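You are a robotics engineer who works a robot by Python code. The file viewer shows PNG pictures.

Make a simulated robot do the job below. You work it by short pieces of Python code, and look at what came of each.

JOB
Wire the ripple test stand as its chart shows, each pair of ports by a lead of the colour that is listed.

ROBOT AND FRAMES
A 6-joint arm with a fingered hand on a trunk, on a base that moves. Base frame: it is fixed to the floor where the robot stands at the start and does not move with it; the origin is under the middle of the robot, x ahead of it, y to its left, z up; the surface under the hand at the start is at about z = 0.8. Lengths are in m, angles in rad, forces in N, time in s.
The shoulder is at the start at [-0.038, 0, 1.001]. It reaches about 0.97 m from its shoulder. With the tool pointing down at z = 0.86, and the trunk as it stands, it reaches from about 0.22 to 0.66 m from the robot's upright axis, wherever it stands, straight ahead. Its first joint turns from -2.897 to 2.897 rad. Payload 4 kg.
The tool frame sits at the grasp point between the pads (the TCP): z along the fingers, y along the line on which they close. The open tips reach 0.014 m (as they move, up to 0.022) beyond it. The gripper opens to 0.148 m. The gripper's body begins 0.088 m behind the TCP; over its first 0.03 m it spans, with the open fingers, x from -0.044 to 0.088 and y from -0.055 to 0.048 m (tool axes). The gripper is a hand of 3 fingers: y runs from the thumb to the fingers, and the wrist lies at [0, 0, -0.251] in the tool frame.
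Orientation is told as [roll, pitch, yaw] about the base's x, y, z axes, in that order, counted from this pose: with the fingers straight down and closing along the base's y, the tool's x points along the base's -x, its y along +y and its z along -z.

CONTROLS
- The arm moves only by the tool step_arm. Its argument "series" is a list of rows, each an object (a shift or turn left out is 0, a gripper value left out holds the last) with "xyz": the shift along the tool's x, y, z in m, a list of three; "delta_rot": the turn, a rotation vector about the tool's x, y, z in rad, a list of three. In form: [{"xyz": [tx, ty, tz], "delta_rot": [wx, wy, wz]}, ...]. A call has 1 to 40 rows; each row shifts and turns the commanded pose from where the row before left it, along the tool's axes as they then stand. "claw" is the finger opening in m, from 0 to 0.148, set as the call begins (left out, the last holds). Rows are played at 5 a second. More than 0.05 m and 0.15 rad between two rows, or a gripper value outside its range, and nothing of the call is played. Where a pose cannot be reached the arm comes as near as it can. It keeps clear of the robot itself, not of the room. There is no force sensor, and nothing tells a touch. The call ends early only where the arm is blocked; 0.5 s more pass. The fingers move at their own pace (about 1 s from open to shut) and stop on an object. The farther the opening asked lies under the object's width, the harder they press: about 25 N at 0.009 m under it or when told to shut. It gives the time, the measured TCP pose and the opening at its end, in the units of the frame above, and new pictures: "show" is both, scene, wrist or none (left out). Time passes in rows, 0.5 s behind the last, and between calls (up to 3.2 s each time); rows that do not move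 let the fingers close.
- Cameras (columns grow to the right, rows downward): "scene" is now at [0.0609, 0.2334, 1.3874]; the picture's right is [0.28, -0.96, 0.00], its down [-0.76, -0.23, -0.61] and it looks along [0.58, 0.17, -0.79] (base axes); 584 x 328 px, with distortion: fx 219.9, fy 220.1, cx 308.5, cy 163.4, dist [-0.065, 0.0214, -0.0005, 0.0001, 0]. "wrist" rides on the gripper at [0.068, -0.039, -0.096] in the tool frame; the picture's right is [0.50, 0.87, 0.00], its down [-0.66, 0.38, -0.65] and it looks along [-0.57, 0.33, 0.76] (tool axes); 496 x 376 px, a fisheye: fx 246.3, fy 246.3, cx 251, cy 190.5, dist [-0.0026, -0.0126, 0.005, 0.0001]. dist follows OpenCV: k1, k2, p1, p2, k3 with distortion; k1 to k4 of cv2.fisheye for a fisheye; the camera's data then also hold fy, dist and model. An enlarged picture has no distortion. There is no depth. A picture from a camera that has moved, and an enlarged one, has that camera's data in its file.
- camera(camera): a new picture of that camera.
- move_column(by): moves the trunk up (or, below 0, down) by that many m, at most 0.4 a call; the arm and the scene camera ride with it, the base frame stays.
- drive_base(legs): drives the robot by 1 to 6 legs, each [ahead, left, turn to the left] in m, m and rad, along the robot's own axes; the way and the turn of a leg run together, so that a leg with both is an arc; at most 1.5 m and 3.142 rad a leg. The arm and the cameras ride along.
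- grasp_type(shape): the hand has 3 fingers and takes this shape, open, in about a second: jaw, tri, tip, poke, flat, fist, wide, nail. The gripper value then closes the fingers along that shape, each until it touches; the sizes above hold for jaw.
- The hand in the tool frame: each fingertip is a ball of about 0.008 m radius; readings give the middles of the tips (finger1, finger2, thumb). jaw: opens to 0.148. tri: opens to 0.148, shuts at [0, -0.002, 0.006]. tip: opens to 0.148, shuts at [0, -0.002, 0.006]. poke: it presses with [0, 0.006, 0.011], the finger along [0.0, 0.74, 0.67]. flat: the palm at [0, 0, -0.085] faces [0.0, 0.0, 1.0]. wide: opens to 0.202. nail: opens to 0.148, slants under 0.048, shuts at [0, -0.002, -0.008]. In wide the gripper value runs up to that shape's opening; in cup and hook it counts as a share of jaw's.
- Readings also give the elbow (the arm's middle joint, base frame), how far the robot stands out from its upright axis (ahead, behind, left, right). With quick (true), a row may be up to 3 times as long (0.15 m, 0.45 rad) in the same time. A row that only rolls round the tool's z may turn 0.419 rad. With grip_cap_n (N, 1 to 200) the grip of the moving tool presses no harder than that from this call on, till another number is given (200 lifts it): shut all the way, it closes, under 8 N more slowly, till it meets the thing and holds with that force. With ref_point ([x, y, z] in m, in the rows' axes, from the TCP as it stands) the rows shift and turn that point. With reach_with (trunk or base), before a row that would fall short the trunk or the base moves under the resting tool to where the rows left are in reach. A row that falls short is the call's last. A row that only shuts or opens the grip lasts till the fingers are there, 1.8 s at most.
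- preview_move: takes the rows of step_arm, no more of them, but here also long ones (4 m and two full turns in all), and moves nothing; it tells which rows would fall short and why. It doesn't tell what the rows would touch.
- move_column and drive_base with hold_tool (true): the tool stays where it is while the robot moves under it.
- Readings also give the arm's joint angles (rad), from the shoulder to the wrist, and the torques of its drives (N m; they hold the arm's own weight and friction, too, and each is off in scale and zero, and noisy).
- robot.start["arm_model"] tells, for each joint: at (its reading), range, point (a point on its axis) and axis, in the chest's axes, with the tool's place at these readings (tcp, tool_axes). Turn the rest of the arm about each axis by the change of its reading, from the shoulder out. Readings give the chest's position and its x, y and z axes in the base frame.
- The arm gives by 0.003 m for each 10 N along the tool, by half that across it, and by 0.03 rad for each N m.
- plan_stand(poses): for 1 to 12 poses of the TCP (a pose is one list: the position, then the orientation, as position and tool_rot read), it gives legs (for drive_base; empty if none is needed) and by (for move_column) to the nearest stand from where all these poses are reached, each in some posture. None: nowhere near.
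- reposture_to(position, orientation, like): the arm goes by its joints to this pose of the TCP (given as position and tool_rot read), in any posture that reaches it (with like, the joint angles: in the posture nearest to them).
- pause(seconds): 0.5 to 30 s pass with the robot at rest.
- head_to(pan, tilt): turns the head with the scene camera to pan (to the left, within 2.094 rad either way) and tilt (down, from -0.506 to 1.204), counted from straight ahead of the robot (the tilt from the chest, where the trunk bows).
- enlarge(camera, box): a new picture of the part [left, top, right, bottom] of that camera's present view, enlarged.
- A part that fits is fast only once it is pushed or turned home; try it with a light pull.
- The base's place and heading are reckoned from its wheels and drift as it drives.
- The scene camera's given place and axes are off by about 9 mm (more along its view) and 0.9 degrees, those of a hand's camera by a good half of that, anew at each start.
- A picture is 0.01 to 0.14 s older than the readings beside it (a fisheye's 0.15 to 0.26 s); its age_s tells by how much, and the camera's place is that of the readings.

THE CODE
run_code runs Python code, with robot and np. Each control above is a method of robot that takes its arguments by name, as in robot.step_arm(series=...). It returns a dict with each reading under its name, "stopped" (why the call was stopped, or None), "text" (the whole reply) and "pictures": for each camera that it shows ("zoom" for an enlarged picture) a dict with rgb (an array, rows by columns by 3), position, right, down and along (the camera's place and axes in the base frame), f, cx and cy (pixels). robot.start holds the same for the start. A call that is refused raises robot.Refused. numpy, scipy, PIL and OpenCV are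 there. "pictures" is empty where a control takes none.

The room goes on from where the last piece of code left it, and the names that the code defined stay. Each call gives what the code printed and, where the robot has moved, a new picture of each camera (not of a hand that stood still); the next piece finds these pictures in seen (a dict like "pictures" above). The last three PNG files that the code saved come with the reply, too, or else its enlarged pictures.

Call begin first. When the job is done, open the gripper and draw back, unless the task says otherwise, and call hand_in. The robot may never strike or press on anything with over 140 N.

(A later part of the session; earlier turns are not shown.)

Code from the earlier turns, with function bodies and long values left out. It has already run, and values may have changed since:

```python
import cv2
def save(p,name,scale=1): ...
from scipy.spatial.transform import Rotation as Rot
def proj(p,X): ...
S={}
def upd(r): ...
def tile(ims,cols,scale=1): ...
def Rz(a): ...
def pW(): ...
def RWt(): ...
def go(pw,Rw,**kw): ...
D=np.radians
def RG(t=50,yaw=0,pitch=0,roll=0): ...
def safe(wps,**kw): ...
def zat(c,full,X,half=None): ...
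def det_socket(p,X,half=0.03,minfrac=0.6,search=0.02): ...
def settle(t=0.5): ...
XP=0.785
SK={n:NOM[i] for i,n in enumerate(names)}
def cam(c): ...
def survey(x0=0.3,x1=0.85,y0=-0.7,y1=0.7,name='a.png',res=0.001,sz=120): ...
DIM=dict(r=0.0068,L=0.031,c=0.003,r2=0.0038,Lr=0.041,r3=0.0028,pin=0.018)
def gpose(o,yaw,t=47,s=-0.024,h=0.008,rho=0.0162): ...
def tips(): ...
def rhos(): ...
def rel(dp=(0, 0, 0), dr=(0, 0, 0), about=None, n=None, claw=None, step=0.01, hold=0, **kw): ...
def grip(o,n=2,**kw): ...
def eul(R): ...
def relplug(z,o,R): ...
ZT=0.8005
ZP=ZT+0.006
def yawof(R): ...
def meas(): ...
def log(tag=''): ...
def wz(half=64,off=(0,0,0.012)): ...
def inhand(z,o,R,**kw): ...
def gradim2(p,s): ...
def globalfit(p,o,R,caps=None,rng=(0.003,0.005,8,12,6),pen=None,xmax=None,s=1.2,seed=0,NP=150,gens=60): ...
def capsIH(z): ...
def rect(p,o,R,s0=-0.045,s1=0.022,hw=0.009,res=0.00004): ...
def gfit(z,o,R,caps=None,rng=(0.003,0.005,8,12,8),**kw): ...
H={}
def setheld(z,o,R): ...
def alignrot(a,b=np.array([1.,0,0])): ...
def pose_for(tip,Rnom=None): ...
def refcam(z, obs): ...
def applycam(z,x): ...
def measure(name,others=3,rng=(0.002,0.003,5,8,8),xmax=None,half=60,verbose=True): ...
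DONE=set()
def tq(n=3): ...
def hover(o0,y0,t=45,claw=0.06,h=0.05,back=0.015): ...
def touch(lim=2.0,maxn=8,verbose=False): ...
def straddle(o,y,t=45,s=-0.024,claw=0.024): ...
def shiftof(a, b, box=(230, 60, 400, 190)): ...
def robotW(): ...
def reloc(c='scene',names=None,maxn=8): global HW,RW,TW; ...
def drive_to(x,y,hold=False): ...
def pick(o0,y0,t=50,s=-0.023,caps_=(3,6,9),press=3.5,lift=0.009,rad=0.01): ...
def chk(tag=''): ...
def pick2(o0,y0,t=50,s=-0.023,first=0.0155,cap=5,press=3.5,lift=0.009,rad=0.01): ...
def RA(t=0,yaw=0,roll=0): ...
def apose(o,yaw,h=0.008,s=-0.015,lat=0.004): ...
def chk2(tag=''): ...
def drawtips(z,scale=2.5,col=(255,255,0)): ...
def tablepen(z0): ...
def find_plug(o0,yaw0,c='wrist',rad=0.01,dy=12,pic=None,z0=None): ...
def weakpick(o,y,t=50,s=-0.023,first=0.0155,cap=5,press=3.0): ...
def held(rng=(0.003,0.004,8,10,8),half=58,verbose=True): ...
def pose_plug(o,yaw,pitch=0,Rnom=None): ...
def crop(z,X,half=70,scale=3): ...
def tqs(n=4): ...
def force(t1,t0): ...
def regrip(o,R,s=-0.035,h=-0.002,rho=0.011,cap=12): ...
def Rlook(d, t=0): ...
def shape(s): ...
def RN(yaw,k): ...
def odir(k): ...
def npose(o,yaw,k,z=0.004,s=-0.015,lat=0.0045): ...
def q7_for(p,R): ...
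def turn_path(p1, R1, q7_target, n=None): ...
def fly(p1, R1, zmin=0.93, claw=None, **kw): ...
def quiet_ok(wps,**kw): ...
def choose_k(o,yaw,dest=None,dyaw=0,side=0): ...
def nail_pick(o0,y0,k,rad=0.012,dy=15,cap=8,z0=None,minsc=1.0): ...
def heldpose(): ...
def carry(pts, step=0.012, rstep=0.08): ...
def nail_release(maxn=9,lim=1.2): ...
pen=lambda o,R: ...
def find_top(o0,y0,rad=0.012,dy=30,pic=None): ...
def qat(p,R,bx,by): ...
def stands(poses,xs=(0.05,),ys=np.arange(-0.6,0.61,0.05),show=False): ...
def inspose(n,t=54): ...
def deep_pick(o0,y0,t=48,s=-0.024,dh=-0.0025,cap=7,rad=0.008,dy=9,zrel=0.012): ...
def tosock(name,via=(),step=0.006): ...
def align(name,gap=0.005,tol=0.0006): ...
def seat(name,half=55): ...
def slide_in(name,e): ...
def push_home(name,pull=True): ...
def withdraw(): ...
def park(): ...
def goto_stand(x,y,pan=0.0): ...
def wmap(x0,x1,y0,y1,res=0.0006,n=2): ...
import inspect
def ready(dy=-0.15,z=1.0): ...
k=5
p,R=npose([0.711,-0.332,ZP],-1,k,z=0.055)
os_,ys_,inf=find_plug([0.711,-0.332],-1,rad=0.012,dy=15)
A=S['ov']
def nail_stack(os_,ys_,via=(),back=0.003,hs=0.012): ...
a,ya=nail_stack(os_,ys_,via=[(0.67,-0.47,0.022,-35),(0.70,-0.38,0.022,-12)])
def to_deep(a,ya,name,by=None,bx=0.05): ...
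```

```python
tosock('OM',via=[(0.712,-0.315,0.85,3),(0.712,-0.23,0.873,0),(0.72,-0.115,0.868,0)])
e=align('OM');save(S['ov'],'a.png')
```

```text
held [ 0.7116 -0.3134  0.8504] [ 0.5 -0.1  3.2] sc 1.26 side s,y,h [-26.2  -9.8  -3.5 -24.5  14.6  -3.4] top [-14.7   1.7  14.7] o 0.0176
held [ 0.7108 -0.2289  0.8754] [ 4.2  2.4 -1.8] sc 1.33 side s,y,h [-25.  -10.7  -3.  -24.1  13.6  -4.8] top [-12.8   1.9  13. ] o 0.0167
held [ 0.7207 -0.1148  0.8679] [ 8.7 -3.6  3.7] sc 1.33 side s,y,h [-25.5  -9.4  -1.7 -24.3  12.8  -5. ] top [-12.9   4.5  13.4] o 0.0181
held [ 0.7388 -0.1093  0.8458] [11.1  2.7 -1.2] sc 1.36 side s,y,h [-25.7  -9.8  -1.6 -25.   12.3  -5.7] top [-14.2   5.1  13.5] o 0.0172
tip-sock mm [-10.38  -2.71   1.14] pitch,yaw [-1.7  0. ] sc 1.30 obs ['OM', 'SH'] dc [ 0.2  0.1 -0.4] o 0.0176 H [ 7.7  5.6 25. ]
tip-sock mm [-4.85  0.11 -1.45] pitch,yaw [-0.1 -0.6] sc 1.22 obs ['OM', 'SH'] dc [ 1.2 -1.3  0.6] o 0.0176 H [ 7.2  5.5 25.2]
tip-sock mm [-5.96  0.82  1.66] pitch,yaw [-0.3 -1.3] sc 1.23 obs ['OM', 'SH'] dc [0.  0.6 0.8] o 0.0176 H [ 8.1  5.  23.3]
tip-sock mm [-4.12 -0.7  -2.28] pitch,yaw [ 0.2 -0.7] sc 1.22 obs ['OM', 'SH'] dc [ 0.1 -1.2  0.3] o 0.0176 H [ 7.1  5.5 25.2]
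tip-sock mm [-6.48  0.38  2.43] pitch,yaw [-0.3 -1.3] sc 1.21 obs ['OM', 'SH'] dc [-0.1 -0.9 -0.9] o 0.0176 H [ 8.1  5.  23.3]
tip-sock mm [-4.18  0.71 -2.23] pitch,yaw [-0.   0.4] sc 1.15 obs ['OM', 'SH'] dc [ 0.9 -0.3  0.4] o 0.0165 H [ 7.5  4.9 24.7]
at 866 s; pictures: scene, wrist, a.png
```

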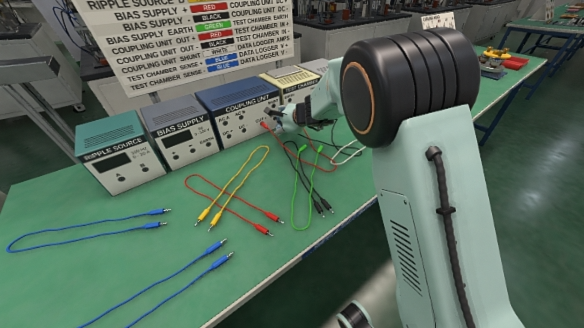

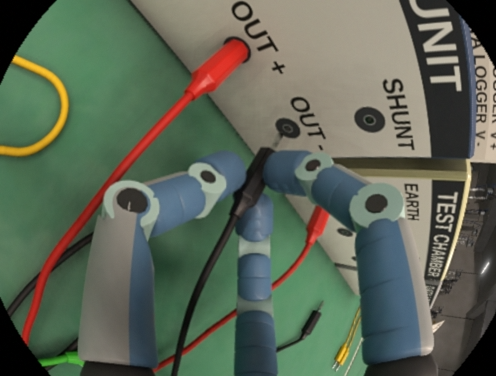

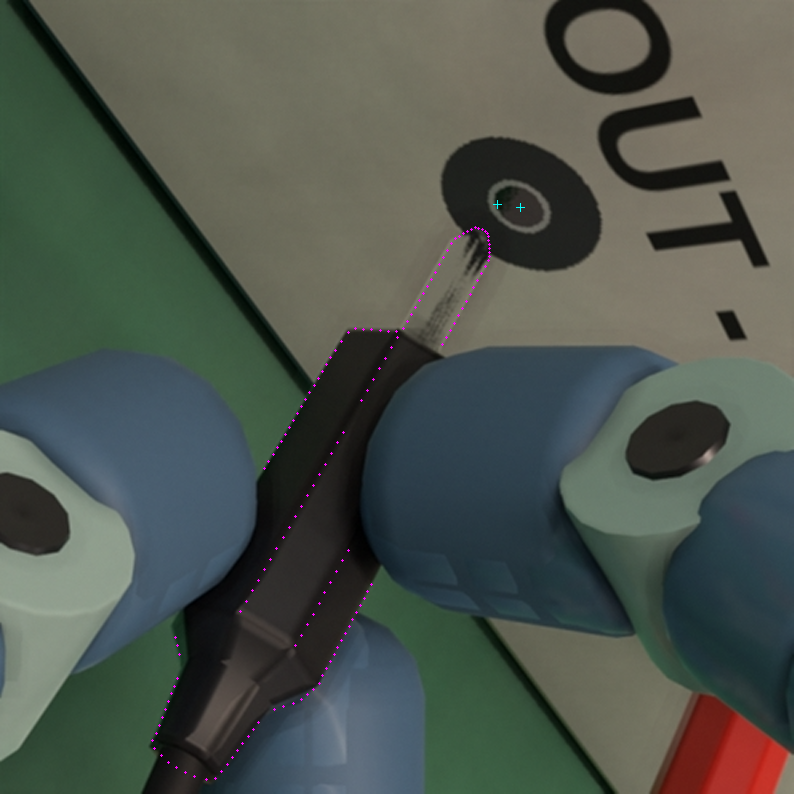

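```python
def align(name,gap=0.005,tol=0.0006,rs=None):
    rs=[] if rs is None else list(rs)
    for i in range(7):
        e,R=measure(name,others=2 if i==0 else 1,verbose=False)
        c=S['z']['position'];r=np.linalg.norm(S['tip']-c);rs.append(r);tip=c+(S['tip']-c)*np.mean(rs)/r;e=tip-SK[name]
        print('e',np.round(e*1000,1),'range %.1f mean %.1f'%(r*1000,np.mean(rs)*1000),np.round(eul(R)[1:],1),end=' | ')
        ang=alignrot(R[:,0]);big=np.linalg.norm(ang)>D(3) and i<2
        if np.hypot(e[1],e[2])<tol and abs(e[0]+gap)<0.002 and not big and len(rs)>=3: break
        if i==6: break
        g=1.0 if np.hypot(e[1],e[2])>0.002 else 0.7
        rel(np.array([-gap-e[0],-g*e[1],-g*e[2]]) if not big else [0,-e[1],-e[2]],ang if big else (0,0,0),about=tip,step=0.003);settle()
    print();return e
e=align('OM');save(S['ov'],'a.png')
```

```text
e [-4.5  1.2 -2.3] range 146.0 mean 146.0 [0.4 0.7] | e [-4.3 -0.5  0.7] range 145.7 mean 145.9 [0.1 0.2] | e [-6.  -0.9  0.5] range 145.6 mean 145.8 [ 2.2 -2.9] | e [-4.4 -0.5  0.6] range 145.6 mean 145.7 [ 1.3 -2. ] | e [-5.  -0.  -1.2] range 148.3 mean 146.3 [ 1.2 -1.3] | e [-5.  -0.2 -0.4] range 148.4 mean 146.6 [ 1.7 -1.7] |
at 871 s; pictures: scene, wrist, a.png
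```

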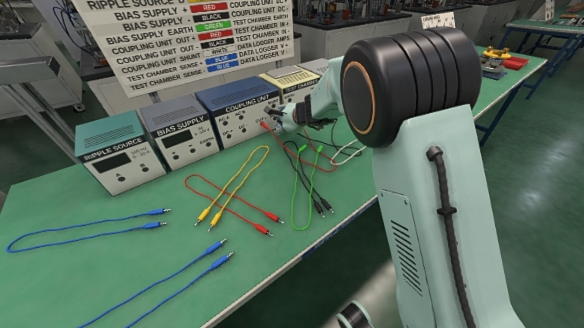

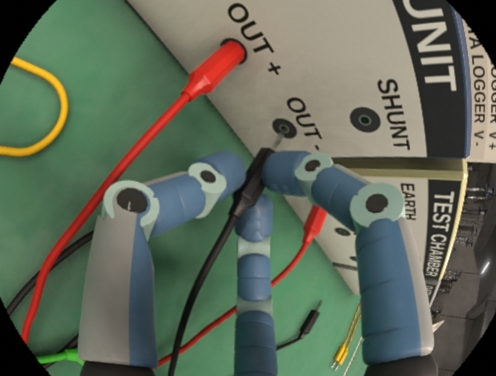

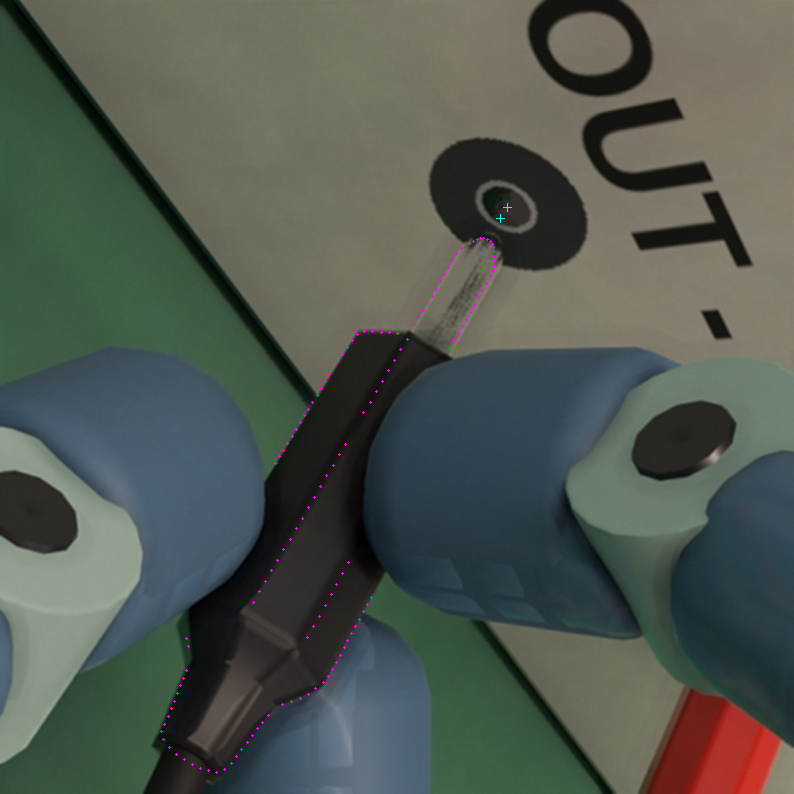

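```python
d=slide_in('OM',e)
if d>0.008: push_home('OM')
else: save(tile(S['ims'],3),'a.png')
```

```text
depth 1.0 [-0.2  0.   0.2] 0.0171 | depth 1.6 [0.4 0.3 0.6] 0.0166 | depth 3.3 [ 4.   0.5 -0.4] 0.0166 |
at 878 s; pictures: scene, wrist, a.png
```

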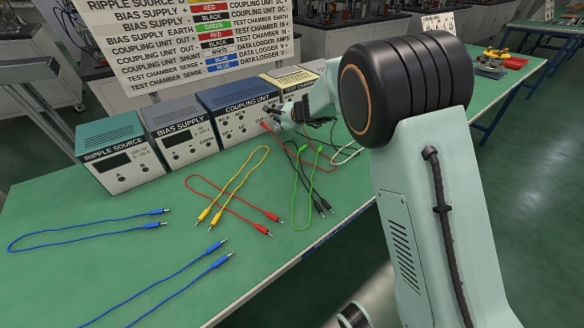

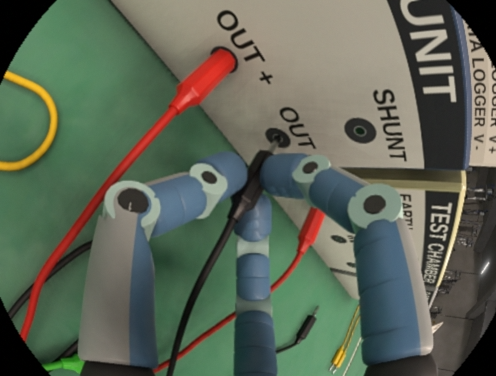

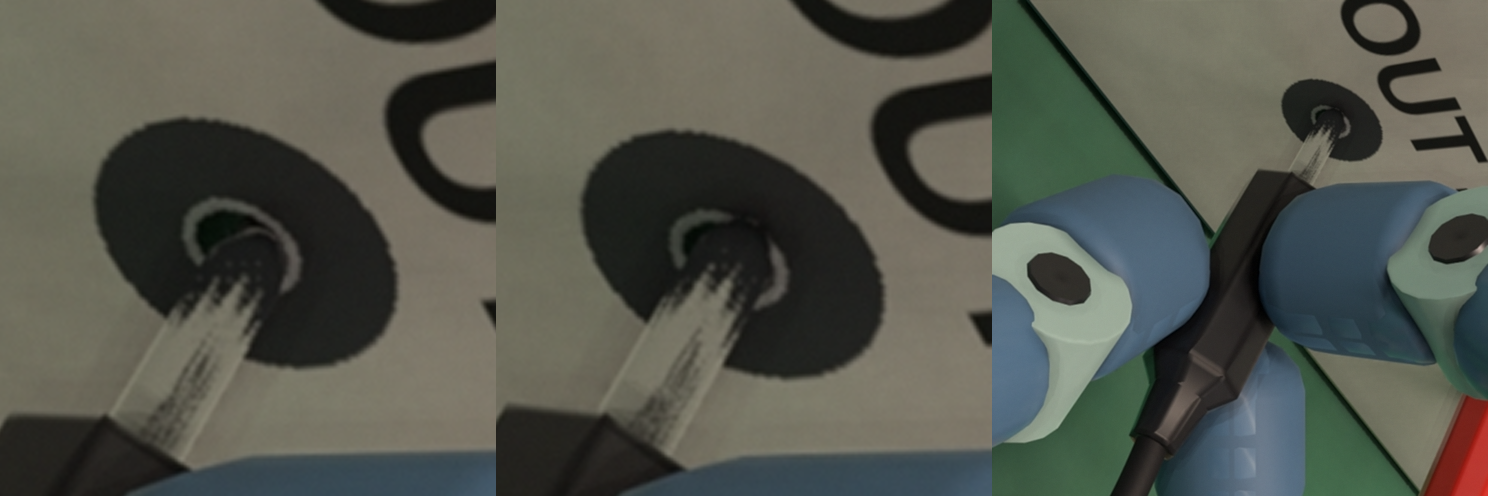

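```python
def sockview(name,half=42,hc=70,sc=5):
    w=cam('wrist');z=zat('wrist',w,SK[name],half)
    v=det_socket(z,SK[name],half=0.02,minfrac=0.4,search=0.005)
    if v: z=applycam(z,refcam(z,{name:v}))
    u=proj(z,SK[name])[0];l,t=np.round(u-hc).astype(int)
    im=cv2.resize(z['rgb'][t:t+2*hc,l:l+2*hc],None,fx=sc,fy=sc,interpolation=cv2.INTER_CUBIC)
    im=np.clip((im/255.)**0.6*255,0,255).astype(np.uint8)
    f=lambda X:tuple(np.round((proj(z,X)[0]-[l,t]+0.5)*sc-0.5).astype(int).tolist())
    for dy in range(-3,4):
        for dz in range(-3,4): cv2.circle(im,f(SK[name]+[0,dy*0.001,dz*0.001]),2 if dy or dz else 4,(0,255,255),-1)
    cv2.putText(im,'+y',f(SK[name]+[0,0.005,0]),0,0.6,(255,255,0),2);cv2.putText(im,'+z',f(SK[name]+[0,0,0.005]),0,0.6,(255,255,0),2)
    return im
rel([-0.0015,0,0],step=0.0015);settle();A=sockview('OM')
e,R=measure('OM',others=1);print(np.linalg.norm(S['tip']-S['z']['position']),DIM)
print(np.round(relplug(S['z'],S['op'],S['Rp'])*1000,1))
save(np.hstack([A,cv2.resize(S['ov'],(700,700))]),'a.png')
```

```text
tip-sock mm [1.24 0.07 0.5 ] pitch,yaw [ 2.6 -1.8] sc 1.10 obs ['OM', 'SH'] dc [ 0.8  0.9 -0.3] o 0.0166 H [ 6.2  4.5 22.9]
0.14590122973810807 {'r': 0.00653, 'L': 0.0301, 'c': 0.003, 'r2': 0.004, 'Lr': 0.0401, 'r3': 0.003, 'pin': 0.0182, 'tc': 0.0022, 'tr': 0.0009, 'rp': 0.0019}
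[[-13.9   3.   12.9]
 [-23.7 -10.3  -2.2]
 [-22.9  13.1  -5.3]]
at 879 s; pictures: scene, wrist, a.png
```

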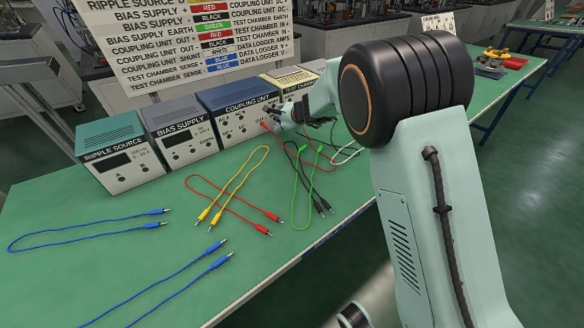

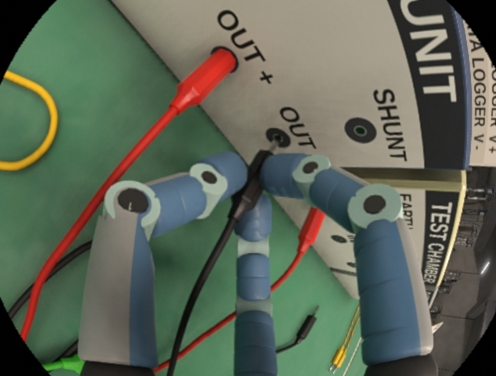

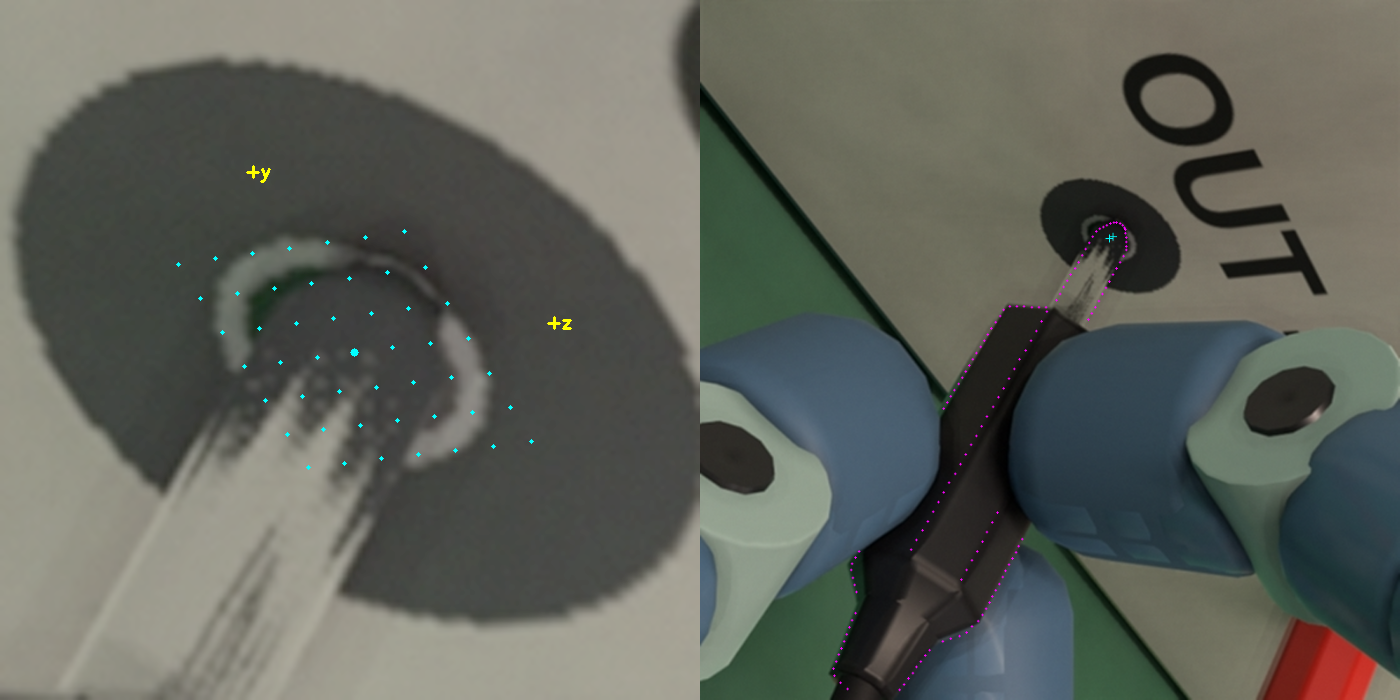

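```python
rel([-0.0015,-0.0012,-0.001],step=0.0015);settle()
d=slide_in('OM',np.array([-0.001,0,0]))
if d>0.008: push_home('OM')
else: save(sockview('OM'),'a.png')
```

```text
depth 0.1 [-0.3  0.4  0.1] 0.0169 | depth 2.2 [-0.1  0.3  0.2] 0.017 | depth 4.3 [ 1.9 -0.2 -0.6] 0.0161 | depth 6.2 [3.8 1.  0.4] 0.016 |
at 889 s; pictures: scene, wrist, a.png
```

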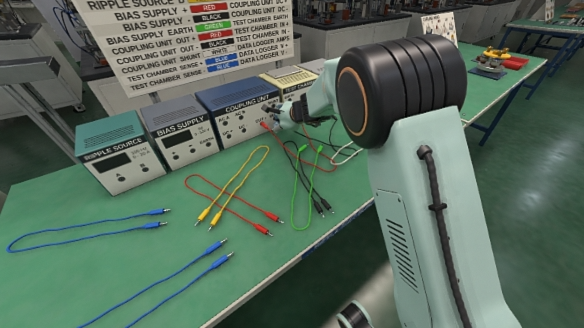

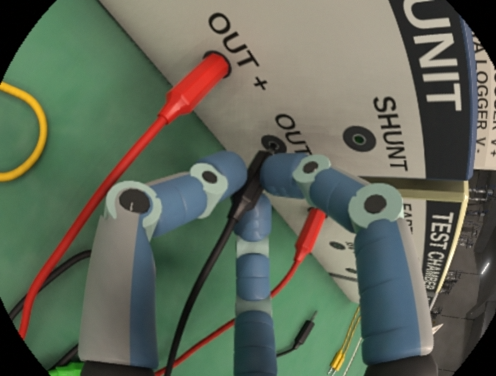

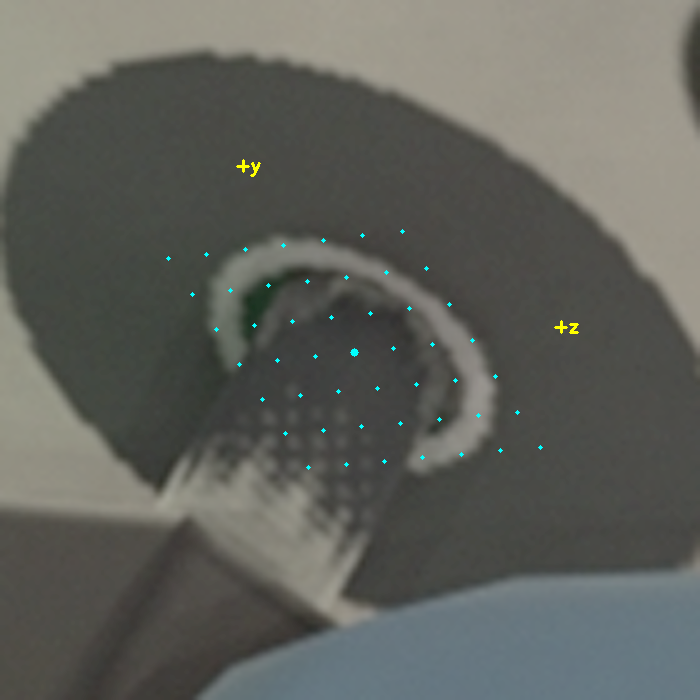

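```python
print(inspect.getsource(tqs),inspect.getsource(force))
e,R=measure('OM',others=1,xmax=XP+0.001);A=S['ov']
t0=tqs(3);x0=meas()[0][0]
for dp in ([0,-0.0005,-0.0005],[0.0015,0,0],[0.0015,0,0]):
    rel(dp,step=0.0015);print(np.round(force(tqs(2),t0),1),round((meas()[0][0]-x0)*1000,1),S['o'])
settle();e,R=measure('OM',others=1,xmax=XP+0.001)
save(np.hstack([A,S['ov']]),'a.png',0.8)
```

```text
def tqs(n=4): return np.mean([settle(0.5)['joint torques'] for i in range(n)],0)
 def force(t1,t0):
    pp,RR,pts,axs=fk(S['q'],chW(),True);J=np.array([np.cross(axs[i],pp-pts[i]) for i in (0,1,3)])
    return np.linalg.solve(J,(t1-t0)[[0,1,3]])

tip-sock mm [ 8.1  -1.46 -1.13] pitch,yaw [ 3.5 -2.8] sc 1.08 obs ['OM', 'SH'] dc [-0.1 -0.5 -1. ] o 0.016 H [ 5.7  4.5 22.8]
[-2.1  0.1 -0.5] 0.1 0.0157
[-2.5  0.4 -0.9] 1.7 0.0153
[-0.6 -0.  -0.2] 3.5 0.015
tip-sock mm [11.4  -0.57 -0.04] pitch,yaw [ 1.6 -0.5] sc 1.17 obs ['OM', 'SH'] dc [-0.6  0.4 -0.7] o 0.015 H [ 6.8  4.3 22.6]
at 896 s; pictures: scene, wrist, a.png
```

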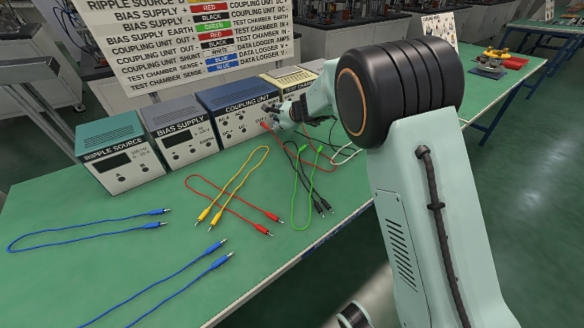

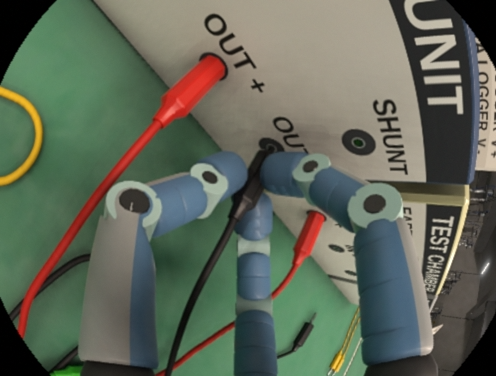

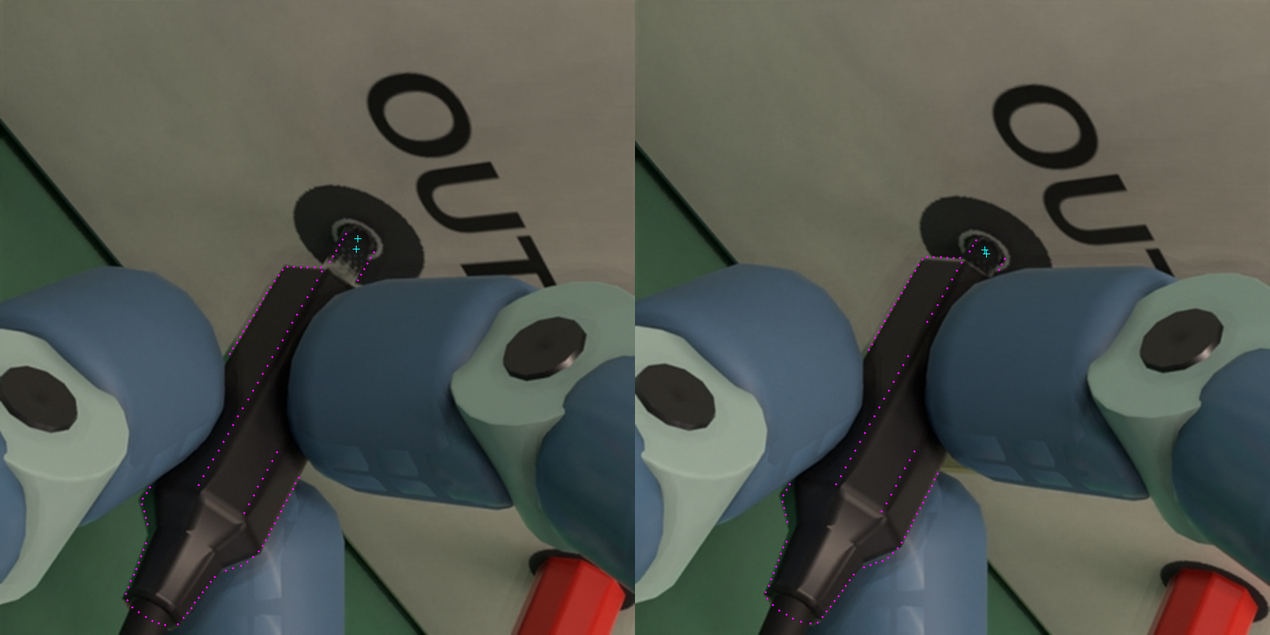

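```python
S['ims']=[];g=push_home('OM');print(DONE)
```

```text
OM gap mm 8.0 lat [ 0.  -0.3] rpy [ 8.6 -2.  -1.9] sc 1.09 disc True
regrip [-5.5  0.4 -2.2] 0.0062 [0.0099 0.012  0.0093] [[-27.6, 2.8, 11.1], [-35.6, -10.1, -0.8], [-35.2, 8.5, -2.1]]
push [(5.0, 8.9), (7.1, 7.9), (9.6, 7.7), (9.9, 8.6), (9.4, 11.2), (9.4, 14.2)]
pull [(9.5, 5.9), (9.2, 4.0), (8.8, 0.8), (8.7, -1.8)]
OM gap mm 0.1 lat [ 0.1 -0.3] rpy [ 6.3  0.1 -0.3] sc 1.23 disc True
{'IP', 'OP', 'OM'}
at 923 s; pictures: scene, wrist, a.png
```

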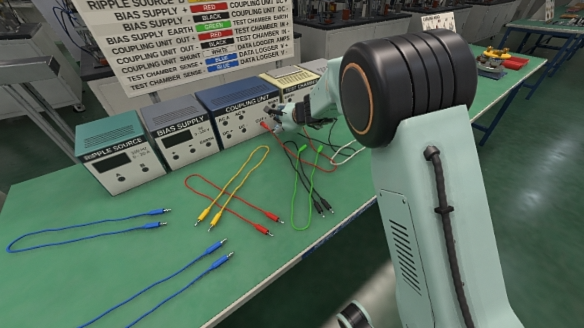

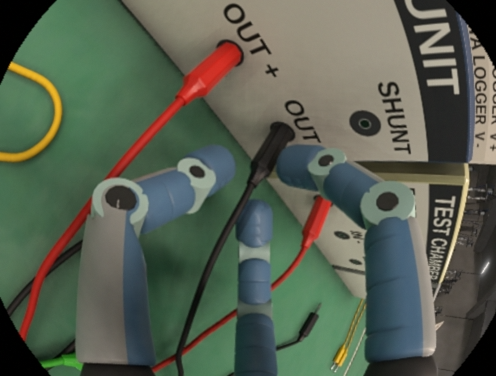

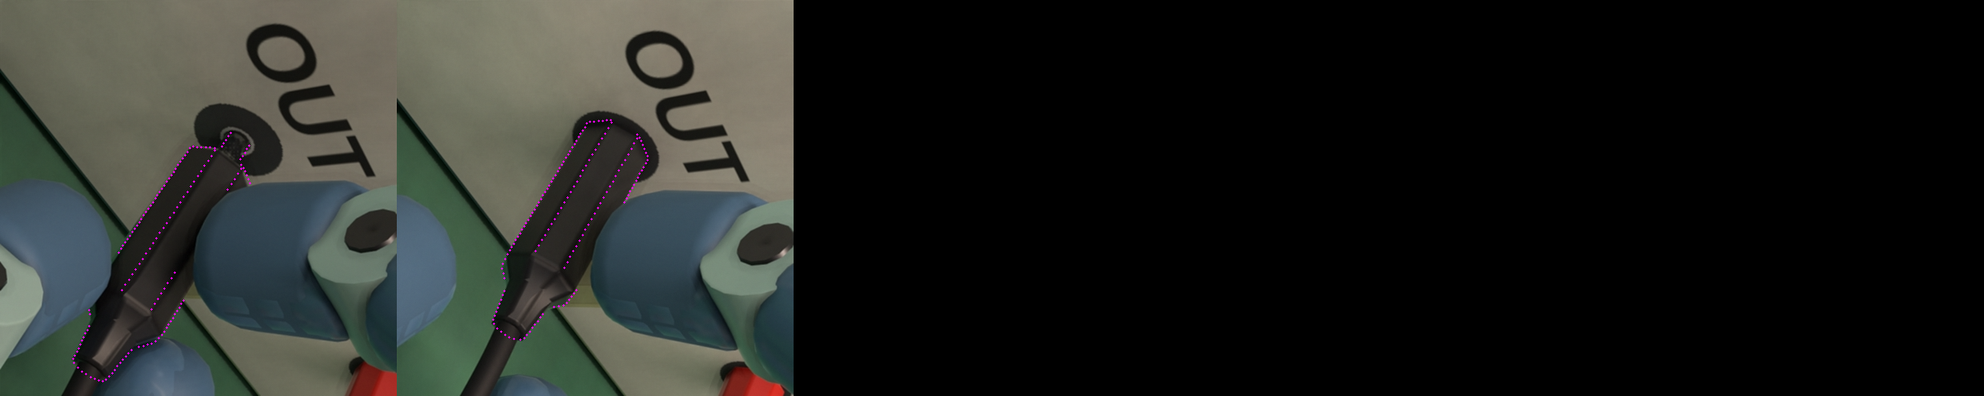

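```python
withdraw();ready();goto_stand(0.06,-0.40,-0.3);park();survey(0.35,1.0,-0.68,0.1,res=0.0008)
```

```text
robot [ 0.0611 -0.4037 -0.0064] [0.432, 0.311, 0.361, 0.26]
reloc ['SH', 'AMP', 'IM', 'VM', 'ACA', 'DCP', 'BP', 'A'] d mm [ 4.3 -9.4 -0. ] yaw -0.0066 rms 0.20 robot [ 0.0591 -0.3992  0.0002]
at 939 s; pictures: scene, wrist, a.png
```

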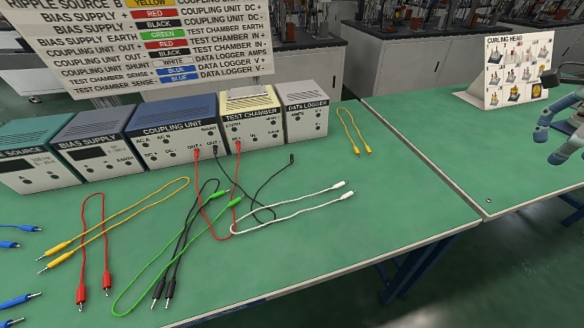

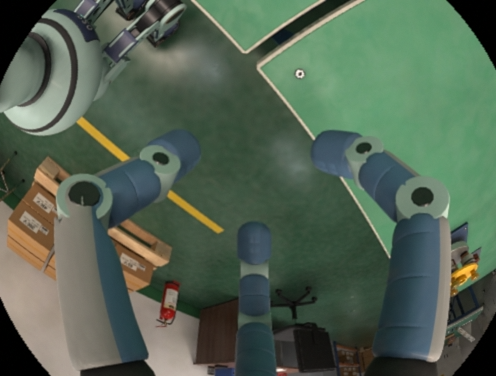

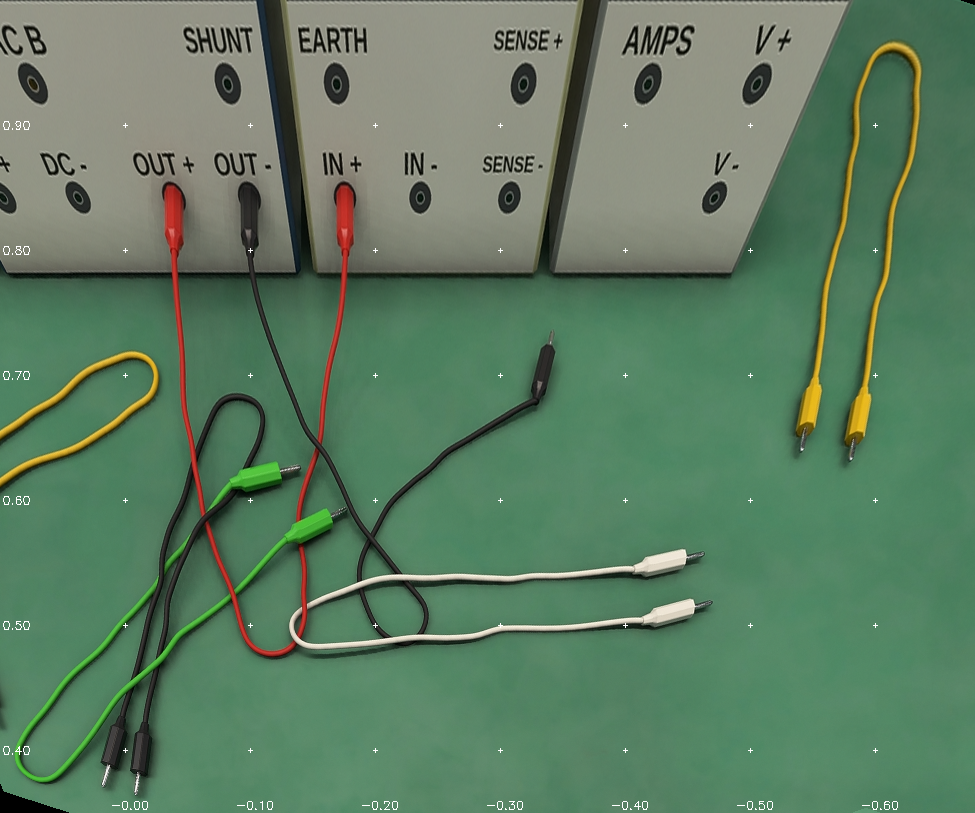

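```python
def lay(o0,y0,pts,k=None,side=0,minsc=0.8,rad=0.012,dy=15):
    if k is None: k=choose_k([o0[0],o0[1],ZP],y0,pts[-1][:2],pts[-1][3]-y0,side)
    print('k',k)
    o,y=nail_pick([o0[0],o0[1],ZP],y0,k,minsc=minsc,rad=rad,dy=dy);S['yawu']=y+360*round((y0-y)/360)
    carry([(o[0],o[1],max(0.02,pts[0][2]*0.7),S['yawu'])]+list(pts))
    o,y=nail_release();os_,ys_,inf=find_plug(o,y,rad=0.01,dy=30);print('laid',os_,round(ys_,1),inf)
    return os_,ys_
ready()
os_,ys_=lay([0.553,-0.447],-80,[(0.59,-0.42,0.025,-45),(0.625,-0.375,0.02,15),(0.625,-0.375,0.0055,8)],k=4)
save(tile([S['ovp'],S['ov']],2),'a.png',0.8)
```

```text
k 4
found [ 0.5547 -0.4459  0.8065] -77.2 {'sc': np.float64(1.81), 'dz': np.float64(0.2), 'pitch': np.float64(0.1)}
touch z 0.0053 o 0.0 gap 0.0118 [0.0073 0.0066 0.0084]
Traceback (most recent call last):
  File "code106", line 9, in <module>
    os_,ys_=lay([0.553,-0.447],-80,[(0.59,-0.42,0.025,-45),(0.625,-0.375,0.02,15),(0.625,-0.375,0.0055,8)],k=4)
            ~~~^^^^^^^^^^^^^^^^^^^^^^^^^^^^^^^^^^^^^^^^^^^^^^^^^^^^^^^^^^^^^^^^^^^^^^^^^^^^^^^^^^^^^^^^^^^^^^^^
  File "code106", line 4, in lay
    o,y=nail_pick([o0[0],o0[1],ZP],y0,k,minsc=minsc,rad=rad,dy=dy);S['yawu']=y+360*round((y0-y)/360)
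        ~~~~~~~~~^^^^^^^^^^^^^^^^^^^^^^^^^^^^^^^^^^^^^^^^^^^^^^^^^
  File "code78", line 70, in nail_pick
    if gap<0.0195: raise RuntimeError('nail grasp failed')
                   ^^^^^^^^^^^^^^^^^^^^^^^^^^^^^^^^^^^^^^^
RuntimeError: nail grasp failed
at 958 s; pictures: scene, wrist, 2039_zoom.png
```

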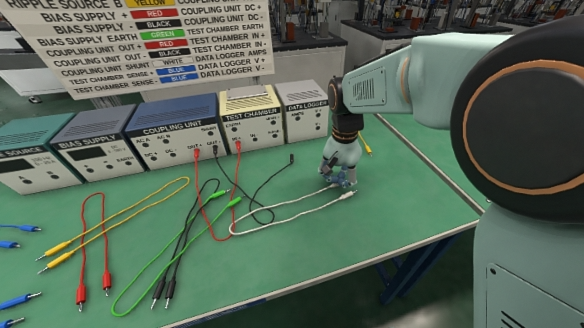

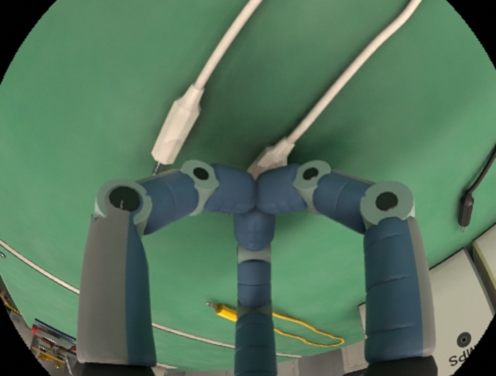

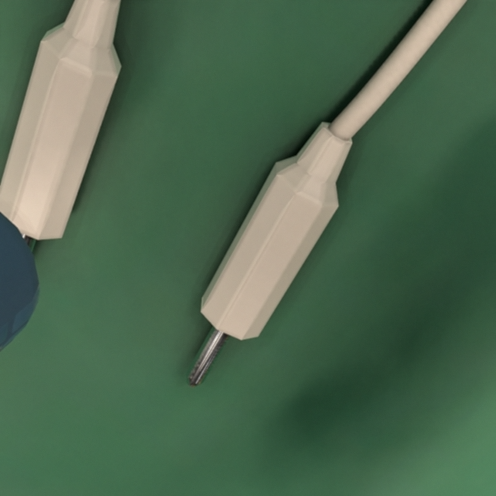

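```python
def nail_pick(o0,y0,k,rad=0.012,dy=15,cap=8,z0=None,minsc=0.8,op=0.034,lat=0.005):
    z0=ZP if z0 is None else z0;dz=z0-ZP
    p,R=npose(o0,y0,k,z=0.055+dz)
    if S['shape']!='nail':
        if pW()[2]<0.9: rel([0,0,0.9-pW()[2]],step=0.02)
        shape('nail')
    if np.linalg.norm(pW()-p)<0.06 and np.linalg.norm(Rot.from_matrix(R@RWt().T).as_rotvec())<0.6: safe([(p,R)],claw=0.075,grip_cap_n=200,step=0.015);settle()
    else: fly(p,R,claw=0.075,grip_cap_n=200)
    o,y,inf=find_plug(o0,y0,rad=rad,dy=dy,z0=z0);print('found',o,round(y,1),inf);S['ovp']=S['ov']
    if inf['sc']<minsc: raise RuntimeError('plug not found')
    p,R=npose(o,y,k,z=0.024+dz,lat=lat);go(p,R,claw=op,step=0.015);settle()
    p,R=npose(o,y,k,z=0.016+dz,lat=lat);go(p,R,step=0.006);settle()
    pc,Rc=meas();d=p-pc;d[2]=0;rel(d+[0,0,-0.009],step=0.004);settle();rel([0,0,-0.001])
    d=touch(1.3,maxn=9);zt=meas()[0][2];S['pre']=wz(80,(0,0,0))
    if zt-ZT-dz>0.002:
        print('early touch',round(zt-ZT,4),d);d=touch(1.3,maxn=int((zt-ZT-dz)*1000)+2);zt=meas()[0][2]
        if zt-ZT-dz>0.0025: save(S['pre'],'a.png');rel([0,0,0.02]);raise RuntimeError('nails blocked at %.4f'%(zt-ZT))
    grip(0.0,5,grip_cap_n=5);settle(1.5)
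    if cap>5: grip(0.0,3,grip_cap_n=cap);settle(0.5)
    pc,Rc=meas();T=tips();eo=odir(k)[0];lat=np.sort(T@eo);mid=(lat[2]+lat[:2].mean())/2
    ot=Rc.T@(o-pc);ot+=eo*(mid-ot@eo);H['o']=ot;H['R']=Rc.T@Rz(D(y));H['k']=k
    rel([0,0,0.012],step=0.004);settle();lat=np.sort(tips()@eo)
    gap=lat[2]-lat[:2].mean();print('touch z %.4f'%(zt-ZT),'o',S['o'],'gap %.4f'%gap,rhos())
    if gap<0.0195: raise RuntimeError('nail grasp failed')
    return o,y
rel([0,0,0.02],step=0.01)
try: os_,ys_=lay([0.5547,-0.446],-77,[(0.59,-0.42,0.025,-45),(0.625,-0.375,0.02,15),(0.625,-0.375,0.0055,8)],k=4)
finally: save(tile([S['ovp'],S['pre'],S['ov']],3),'a.png',0.8)
```

```text
k 4
found [ 0.5592 -0.4428  0.8065] -80.4 {'sc': np.float64(1.84), 'dz': np.float64(0.6), 'pitch': np.float64(0.2)}
early touch 0.0041 1.6700000000000017
touch z -0.0018 o 0.0142 gap 0.0227 [0.0112 0.0121 0.017 ]
carried [ 0.6243 -0.3751  0.8114] o 0.0143 gap 0.0227
set down [ 0.624  -0.3758  0.8071] 8.1
laid [ 0.6222 -0.3889  0.8065] -18.5 {'sc': np.float64(0.59), 'dz': np.float64(-0.1), 'pitch': np.float64(0.1)}
at 992 s; pictures: scene, wrist, a.png
```

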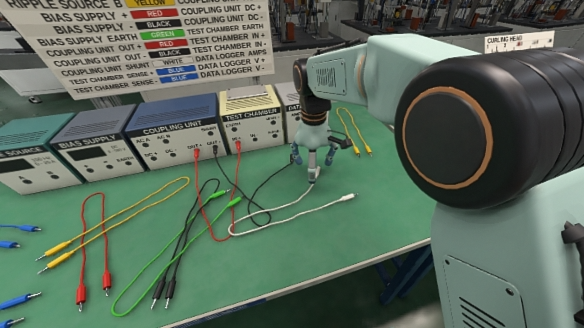

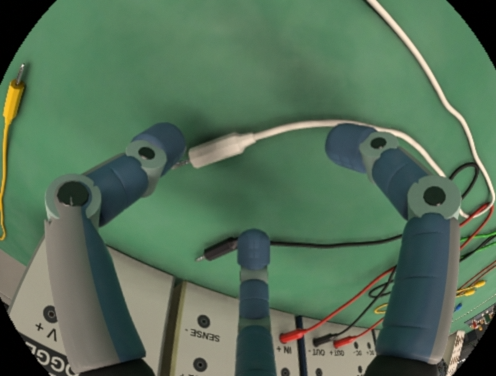

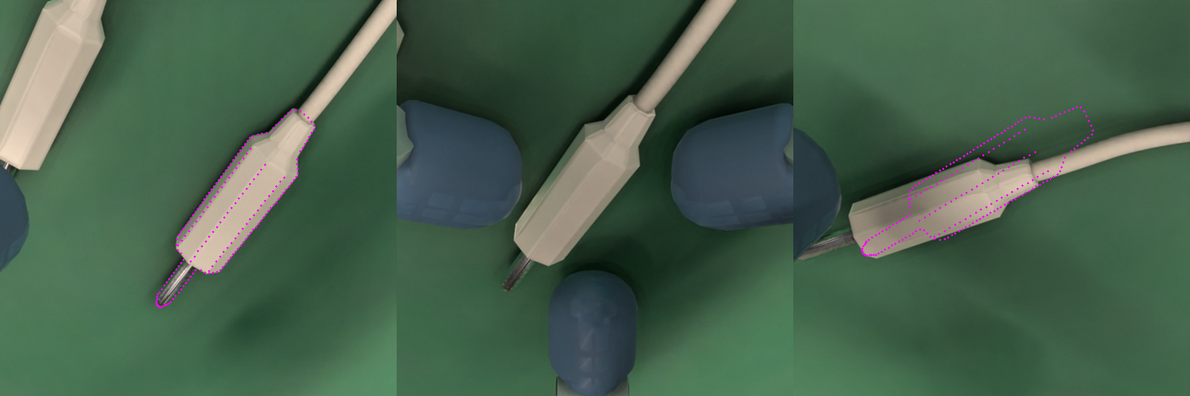

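```python
os_,ys_,inf=find_plug([0.622,-0.402],-33,rad=0.02,dy=21);print(os_,ys_,inf);A=S['ov']
print([np.round(x,2).tolist() for x in stands([gpose(os_,ys_,48,h=0.015),inspose('IM')])[:5]])
print(choose_k([0.718,-0.338,ZP],-11,os_[:2],ys_+11));save(A,'a.png',0.7)
```

```text
[ 0.6344 -0.3975  0.8065] -30.637553855964967 {'sc': np.float64(1.82), 'dz': np.float64(0.3), 'pitch': np.float64(0.1)}
[[1.22, 0.05, 0.15], [0.98, 0.05, 0.1], [0.97, 0.05, 0.2], [0.75, 0.05, 0.05], [0.52, 0.05, 0.0]]
5
at 992 s; pictures: a.png
```

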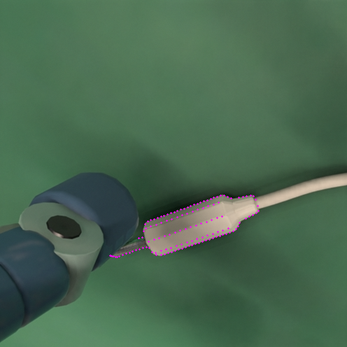

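```python
SUP=(os_.copy(),ys_)
def stack(o0,y0,sup,via=None,k=None,side=0,dyaw=0,**kw):
    os_,ys_=sup
    if k is None: k=choose_k([o0[0],o0[1],ZP],y0,os_[:2],ys_-y0,side)
    print('k',k)
    o,y=nail_pick([o0[0],o0[1],ZP],y0,k,**kw);S['yawu']=y+360*round((y0-y)/360)
    via=[(o[0],o[1],0.024,S['yawu'])]+list(via or [])
    return nail_stack(os_,ys_,via=via)
a,ya=stack([0.718,-0.338],-11,SUP,k=5)
```

```text
k 5
found [ 0.7173 -0.3371  0.8065] -13.7 {'sc': np.float64(1.12), 'dz': np.float64(-1.6), 'pitch': np.float64(-0.4)}
touch z -0.0008 o 0.014 gap 0.0205 [0.0142 0.0104 0.0136]
carried [ 0.6306 -0.3965  0.826 ] o 0.0139 gap 0.0205
stack at [ 0.6332 -0.3965  0.8172] -30.2 target [ 0.6318 -0.396   0.8065]
top [ 0.6319 -0.3978  0.8181] [ -3.   -0.3 -32.3] sc 1.61
at 1028 s; pictures: scene, wrist, a.png
```

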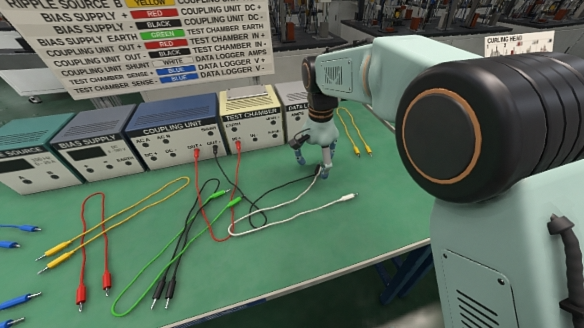

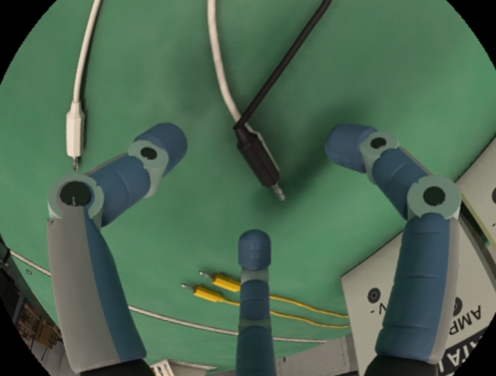

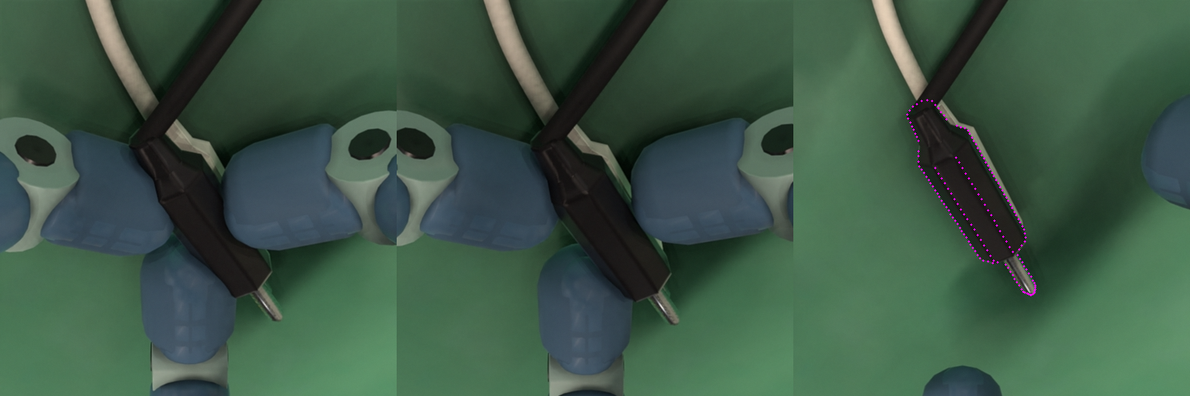

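```python
to_deep(a,ya,'IM',by=0.15)
sc=deep_pick(a,ya,dh=-0.004)
```

```text
robot [ 0.0478  0.1553 -0.0068] [0.559, 0.311, 0.356, 0.26]
reloc ['BP', 'A', 'ACA', 'DCP', 'SH', 'VM'] d mm [-4.2  2.4  0. ] yaw -0.0079 rms 0.22 robot [0.0512 0.1472 0.0011]
top [ 0.6313 -0.3988  0.8182] [  3.3  -0.3 -31.9] sc 1.72
around z 0.8240 tiph [0.0301 0.0159 0.0141] rho [0.0135 0.0127 0.016 ] tz [0.0051 0.0046 0.0051] o 0.019 tq [-18.56, -6.02] -0.42 tilt 48.1
closed z 0.8241 tiph [0.0284 0.0168 0.0147] rho [0.0115 0.0134 0.014 ] tz [0.0056 0.004  0.0052] o 0.0155 tq [-18.13, -5.86] -0.25 tilt 48.1
held [ 0.6311 -0.3987  0.8279] [  3.1   6.2 -28.3] sc 1.36 side s,y,h [-25.  -11.1  -0.1 -24.4  12.2  -2.9] top [-15.5   0.4  13.2] o 0.0153
at 1059 s; pictures: scene, wrist, a.png
```

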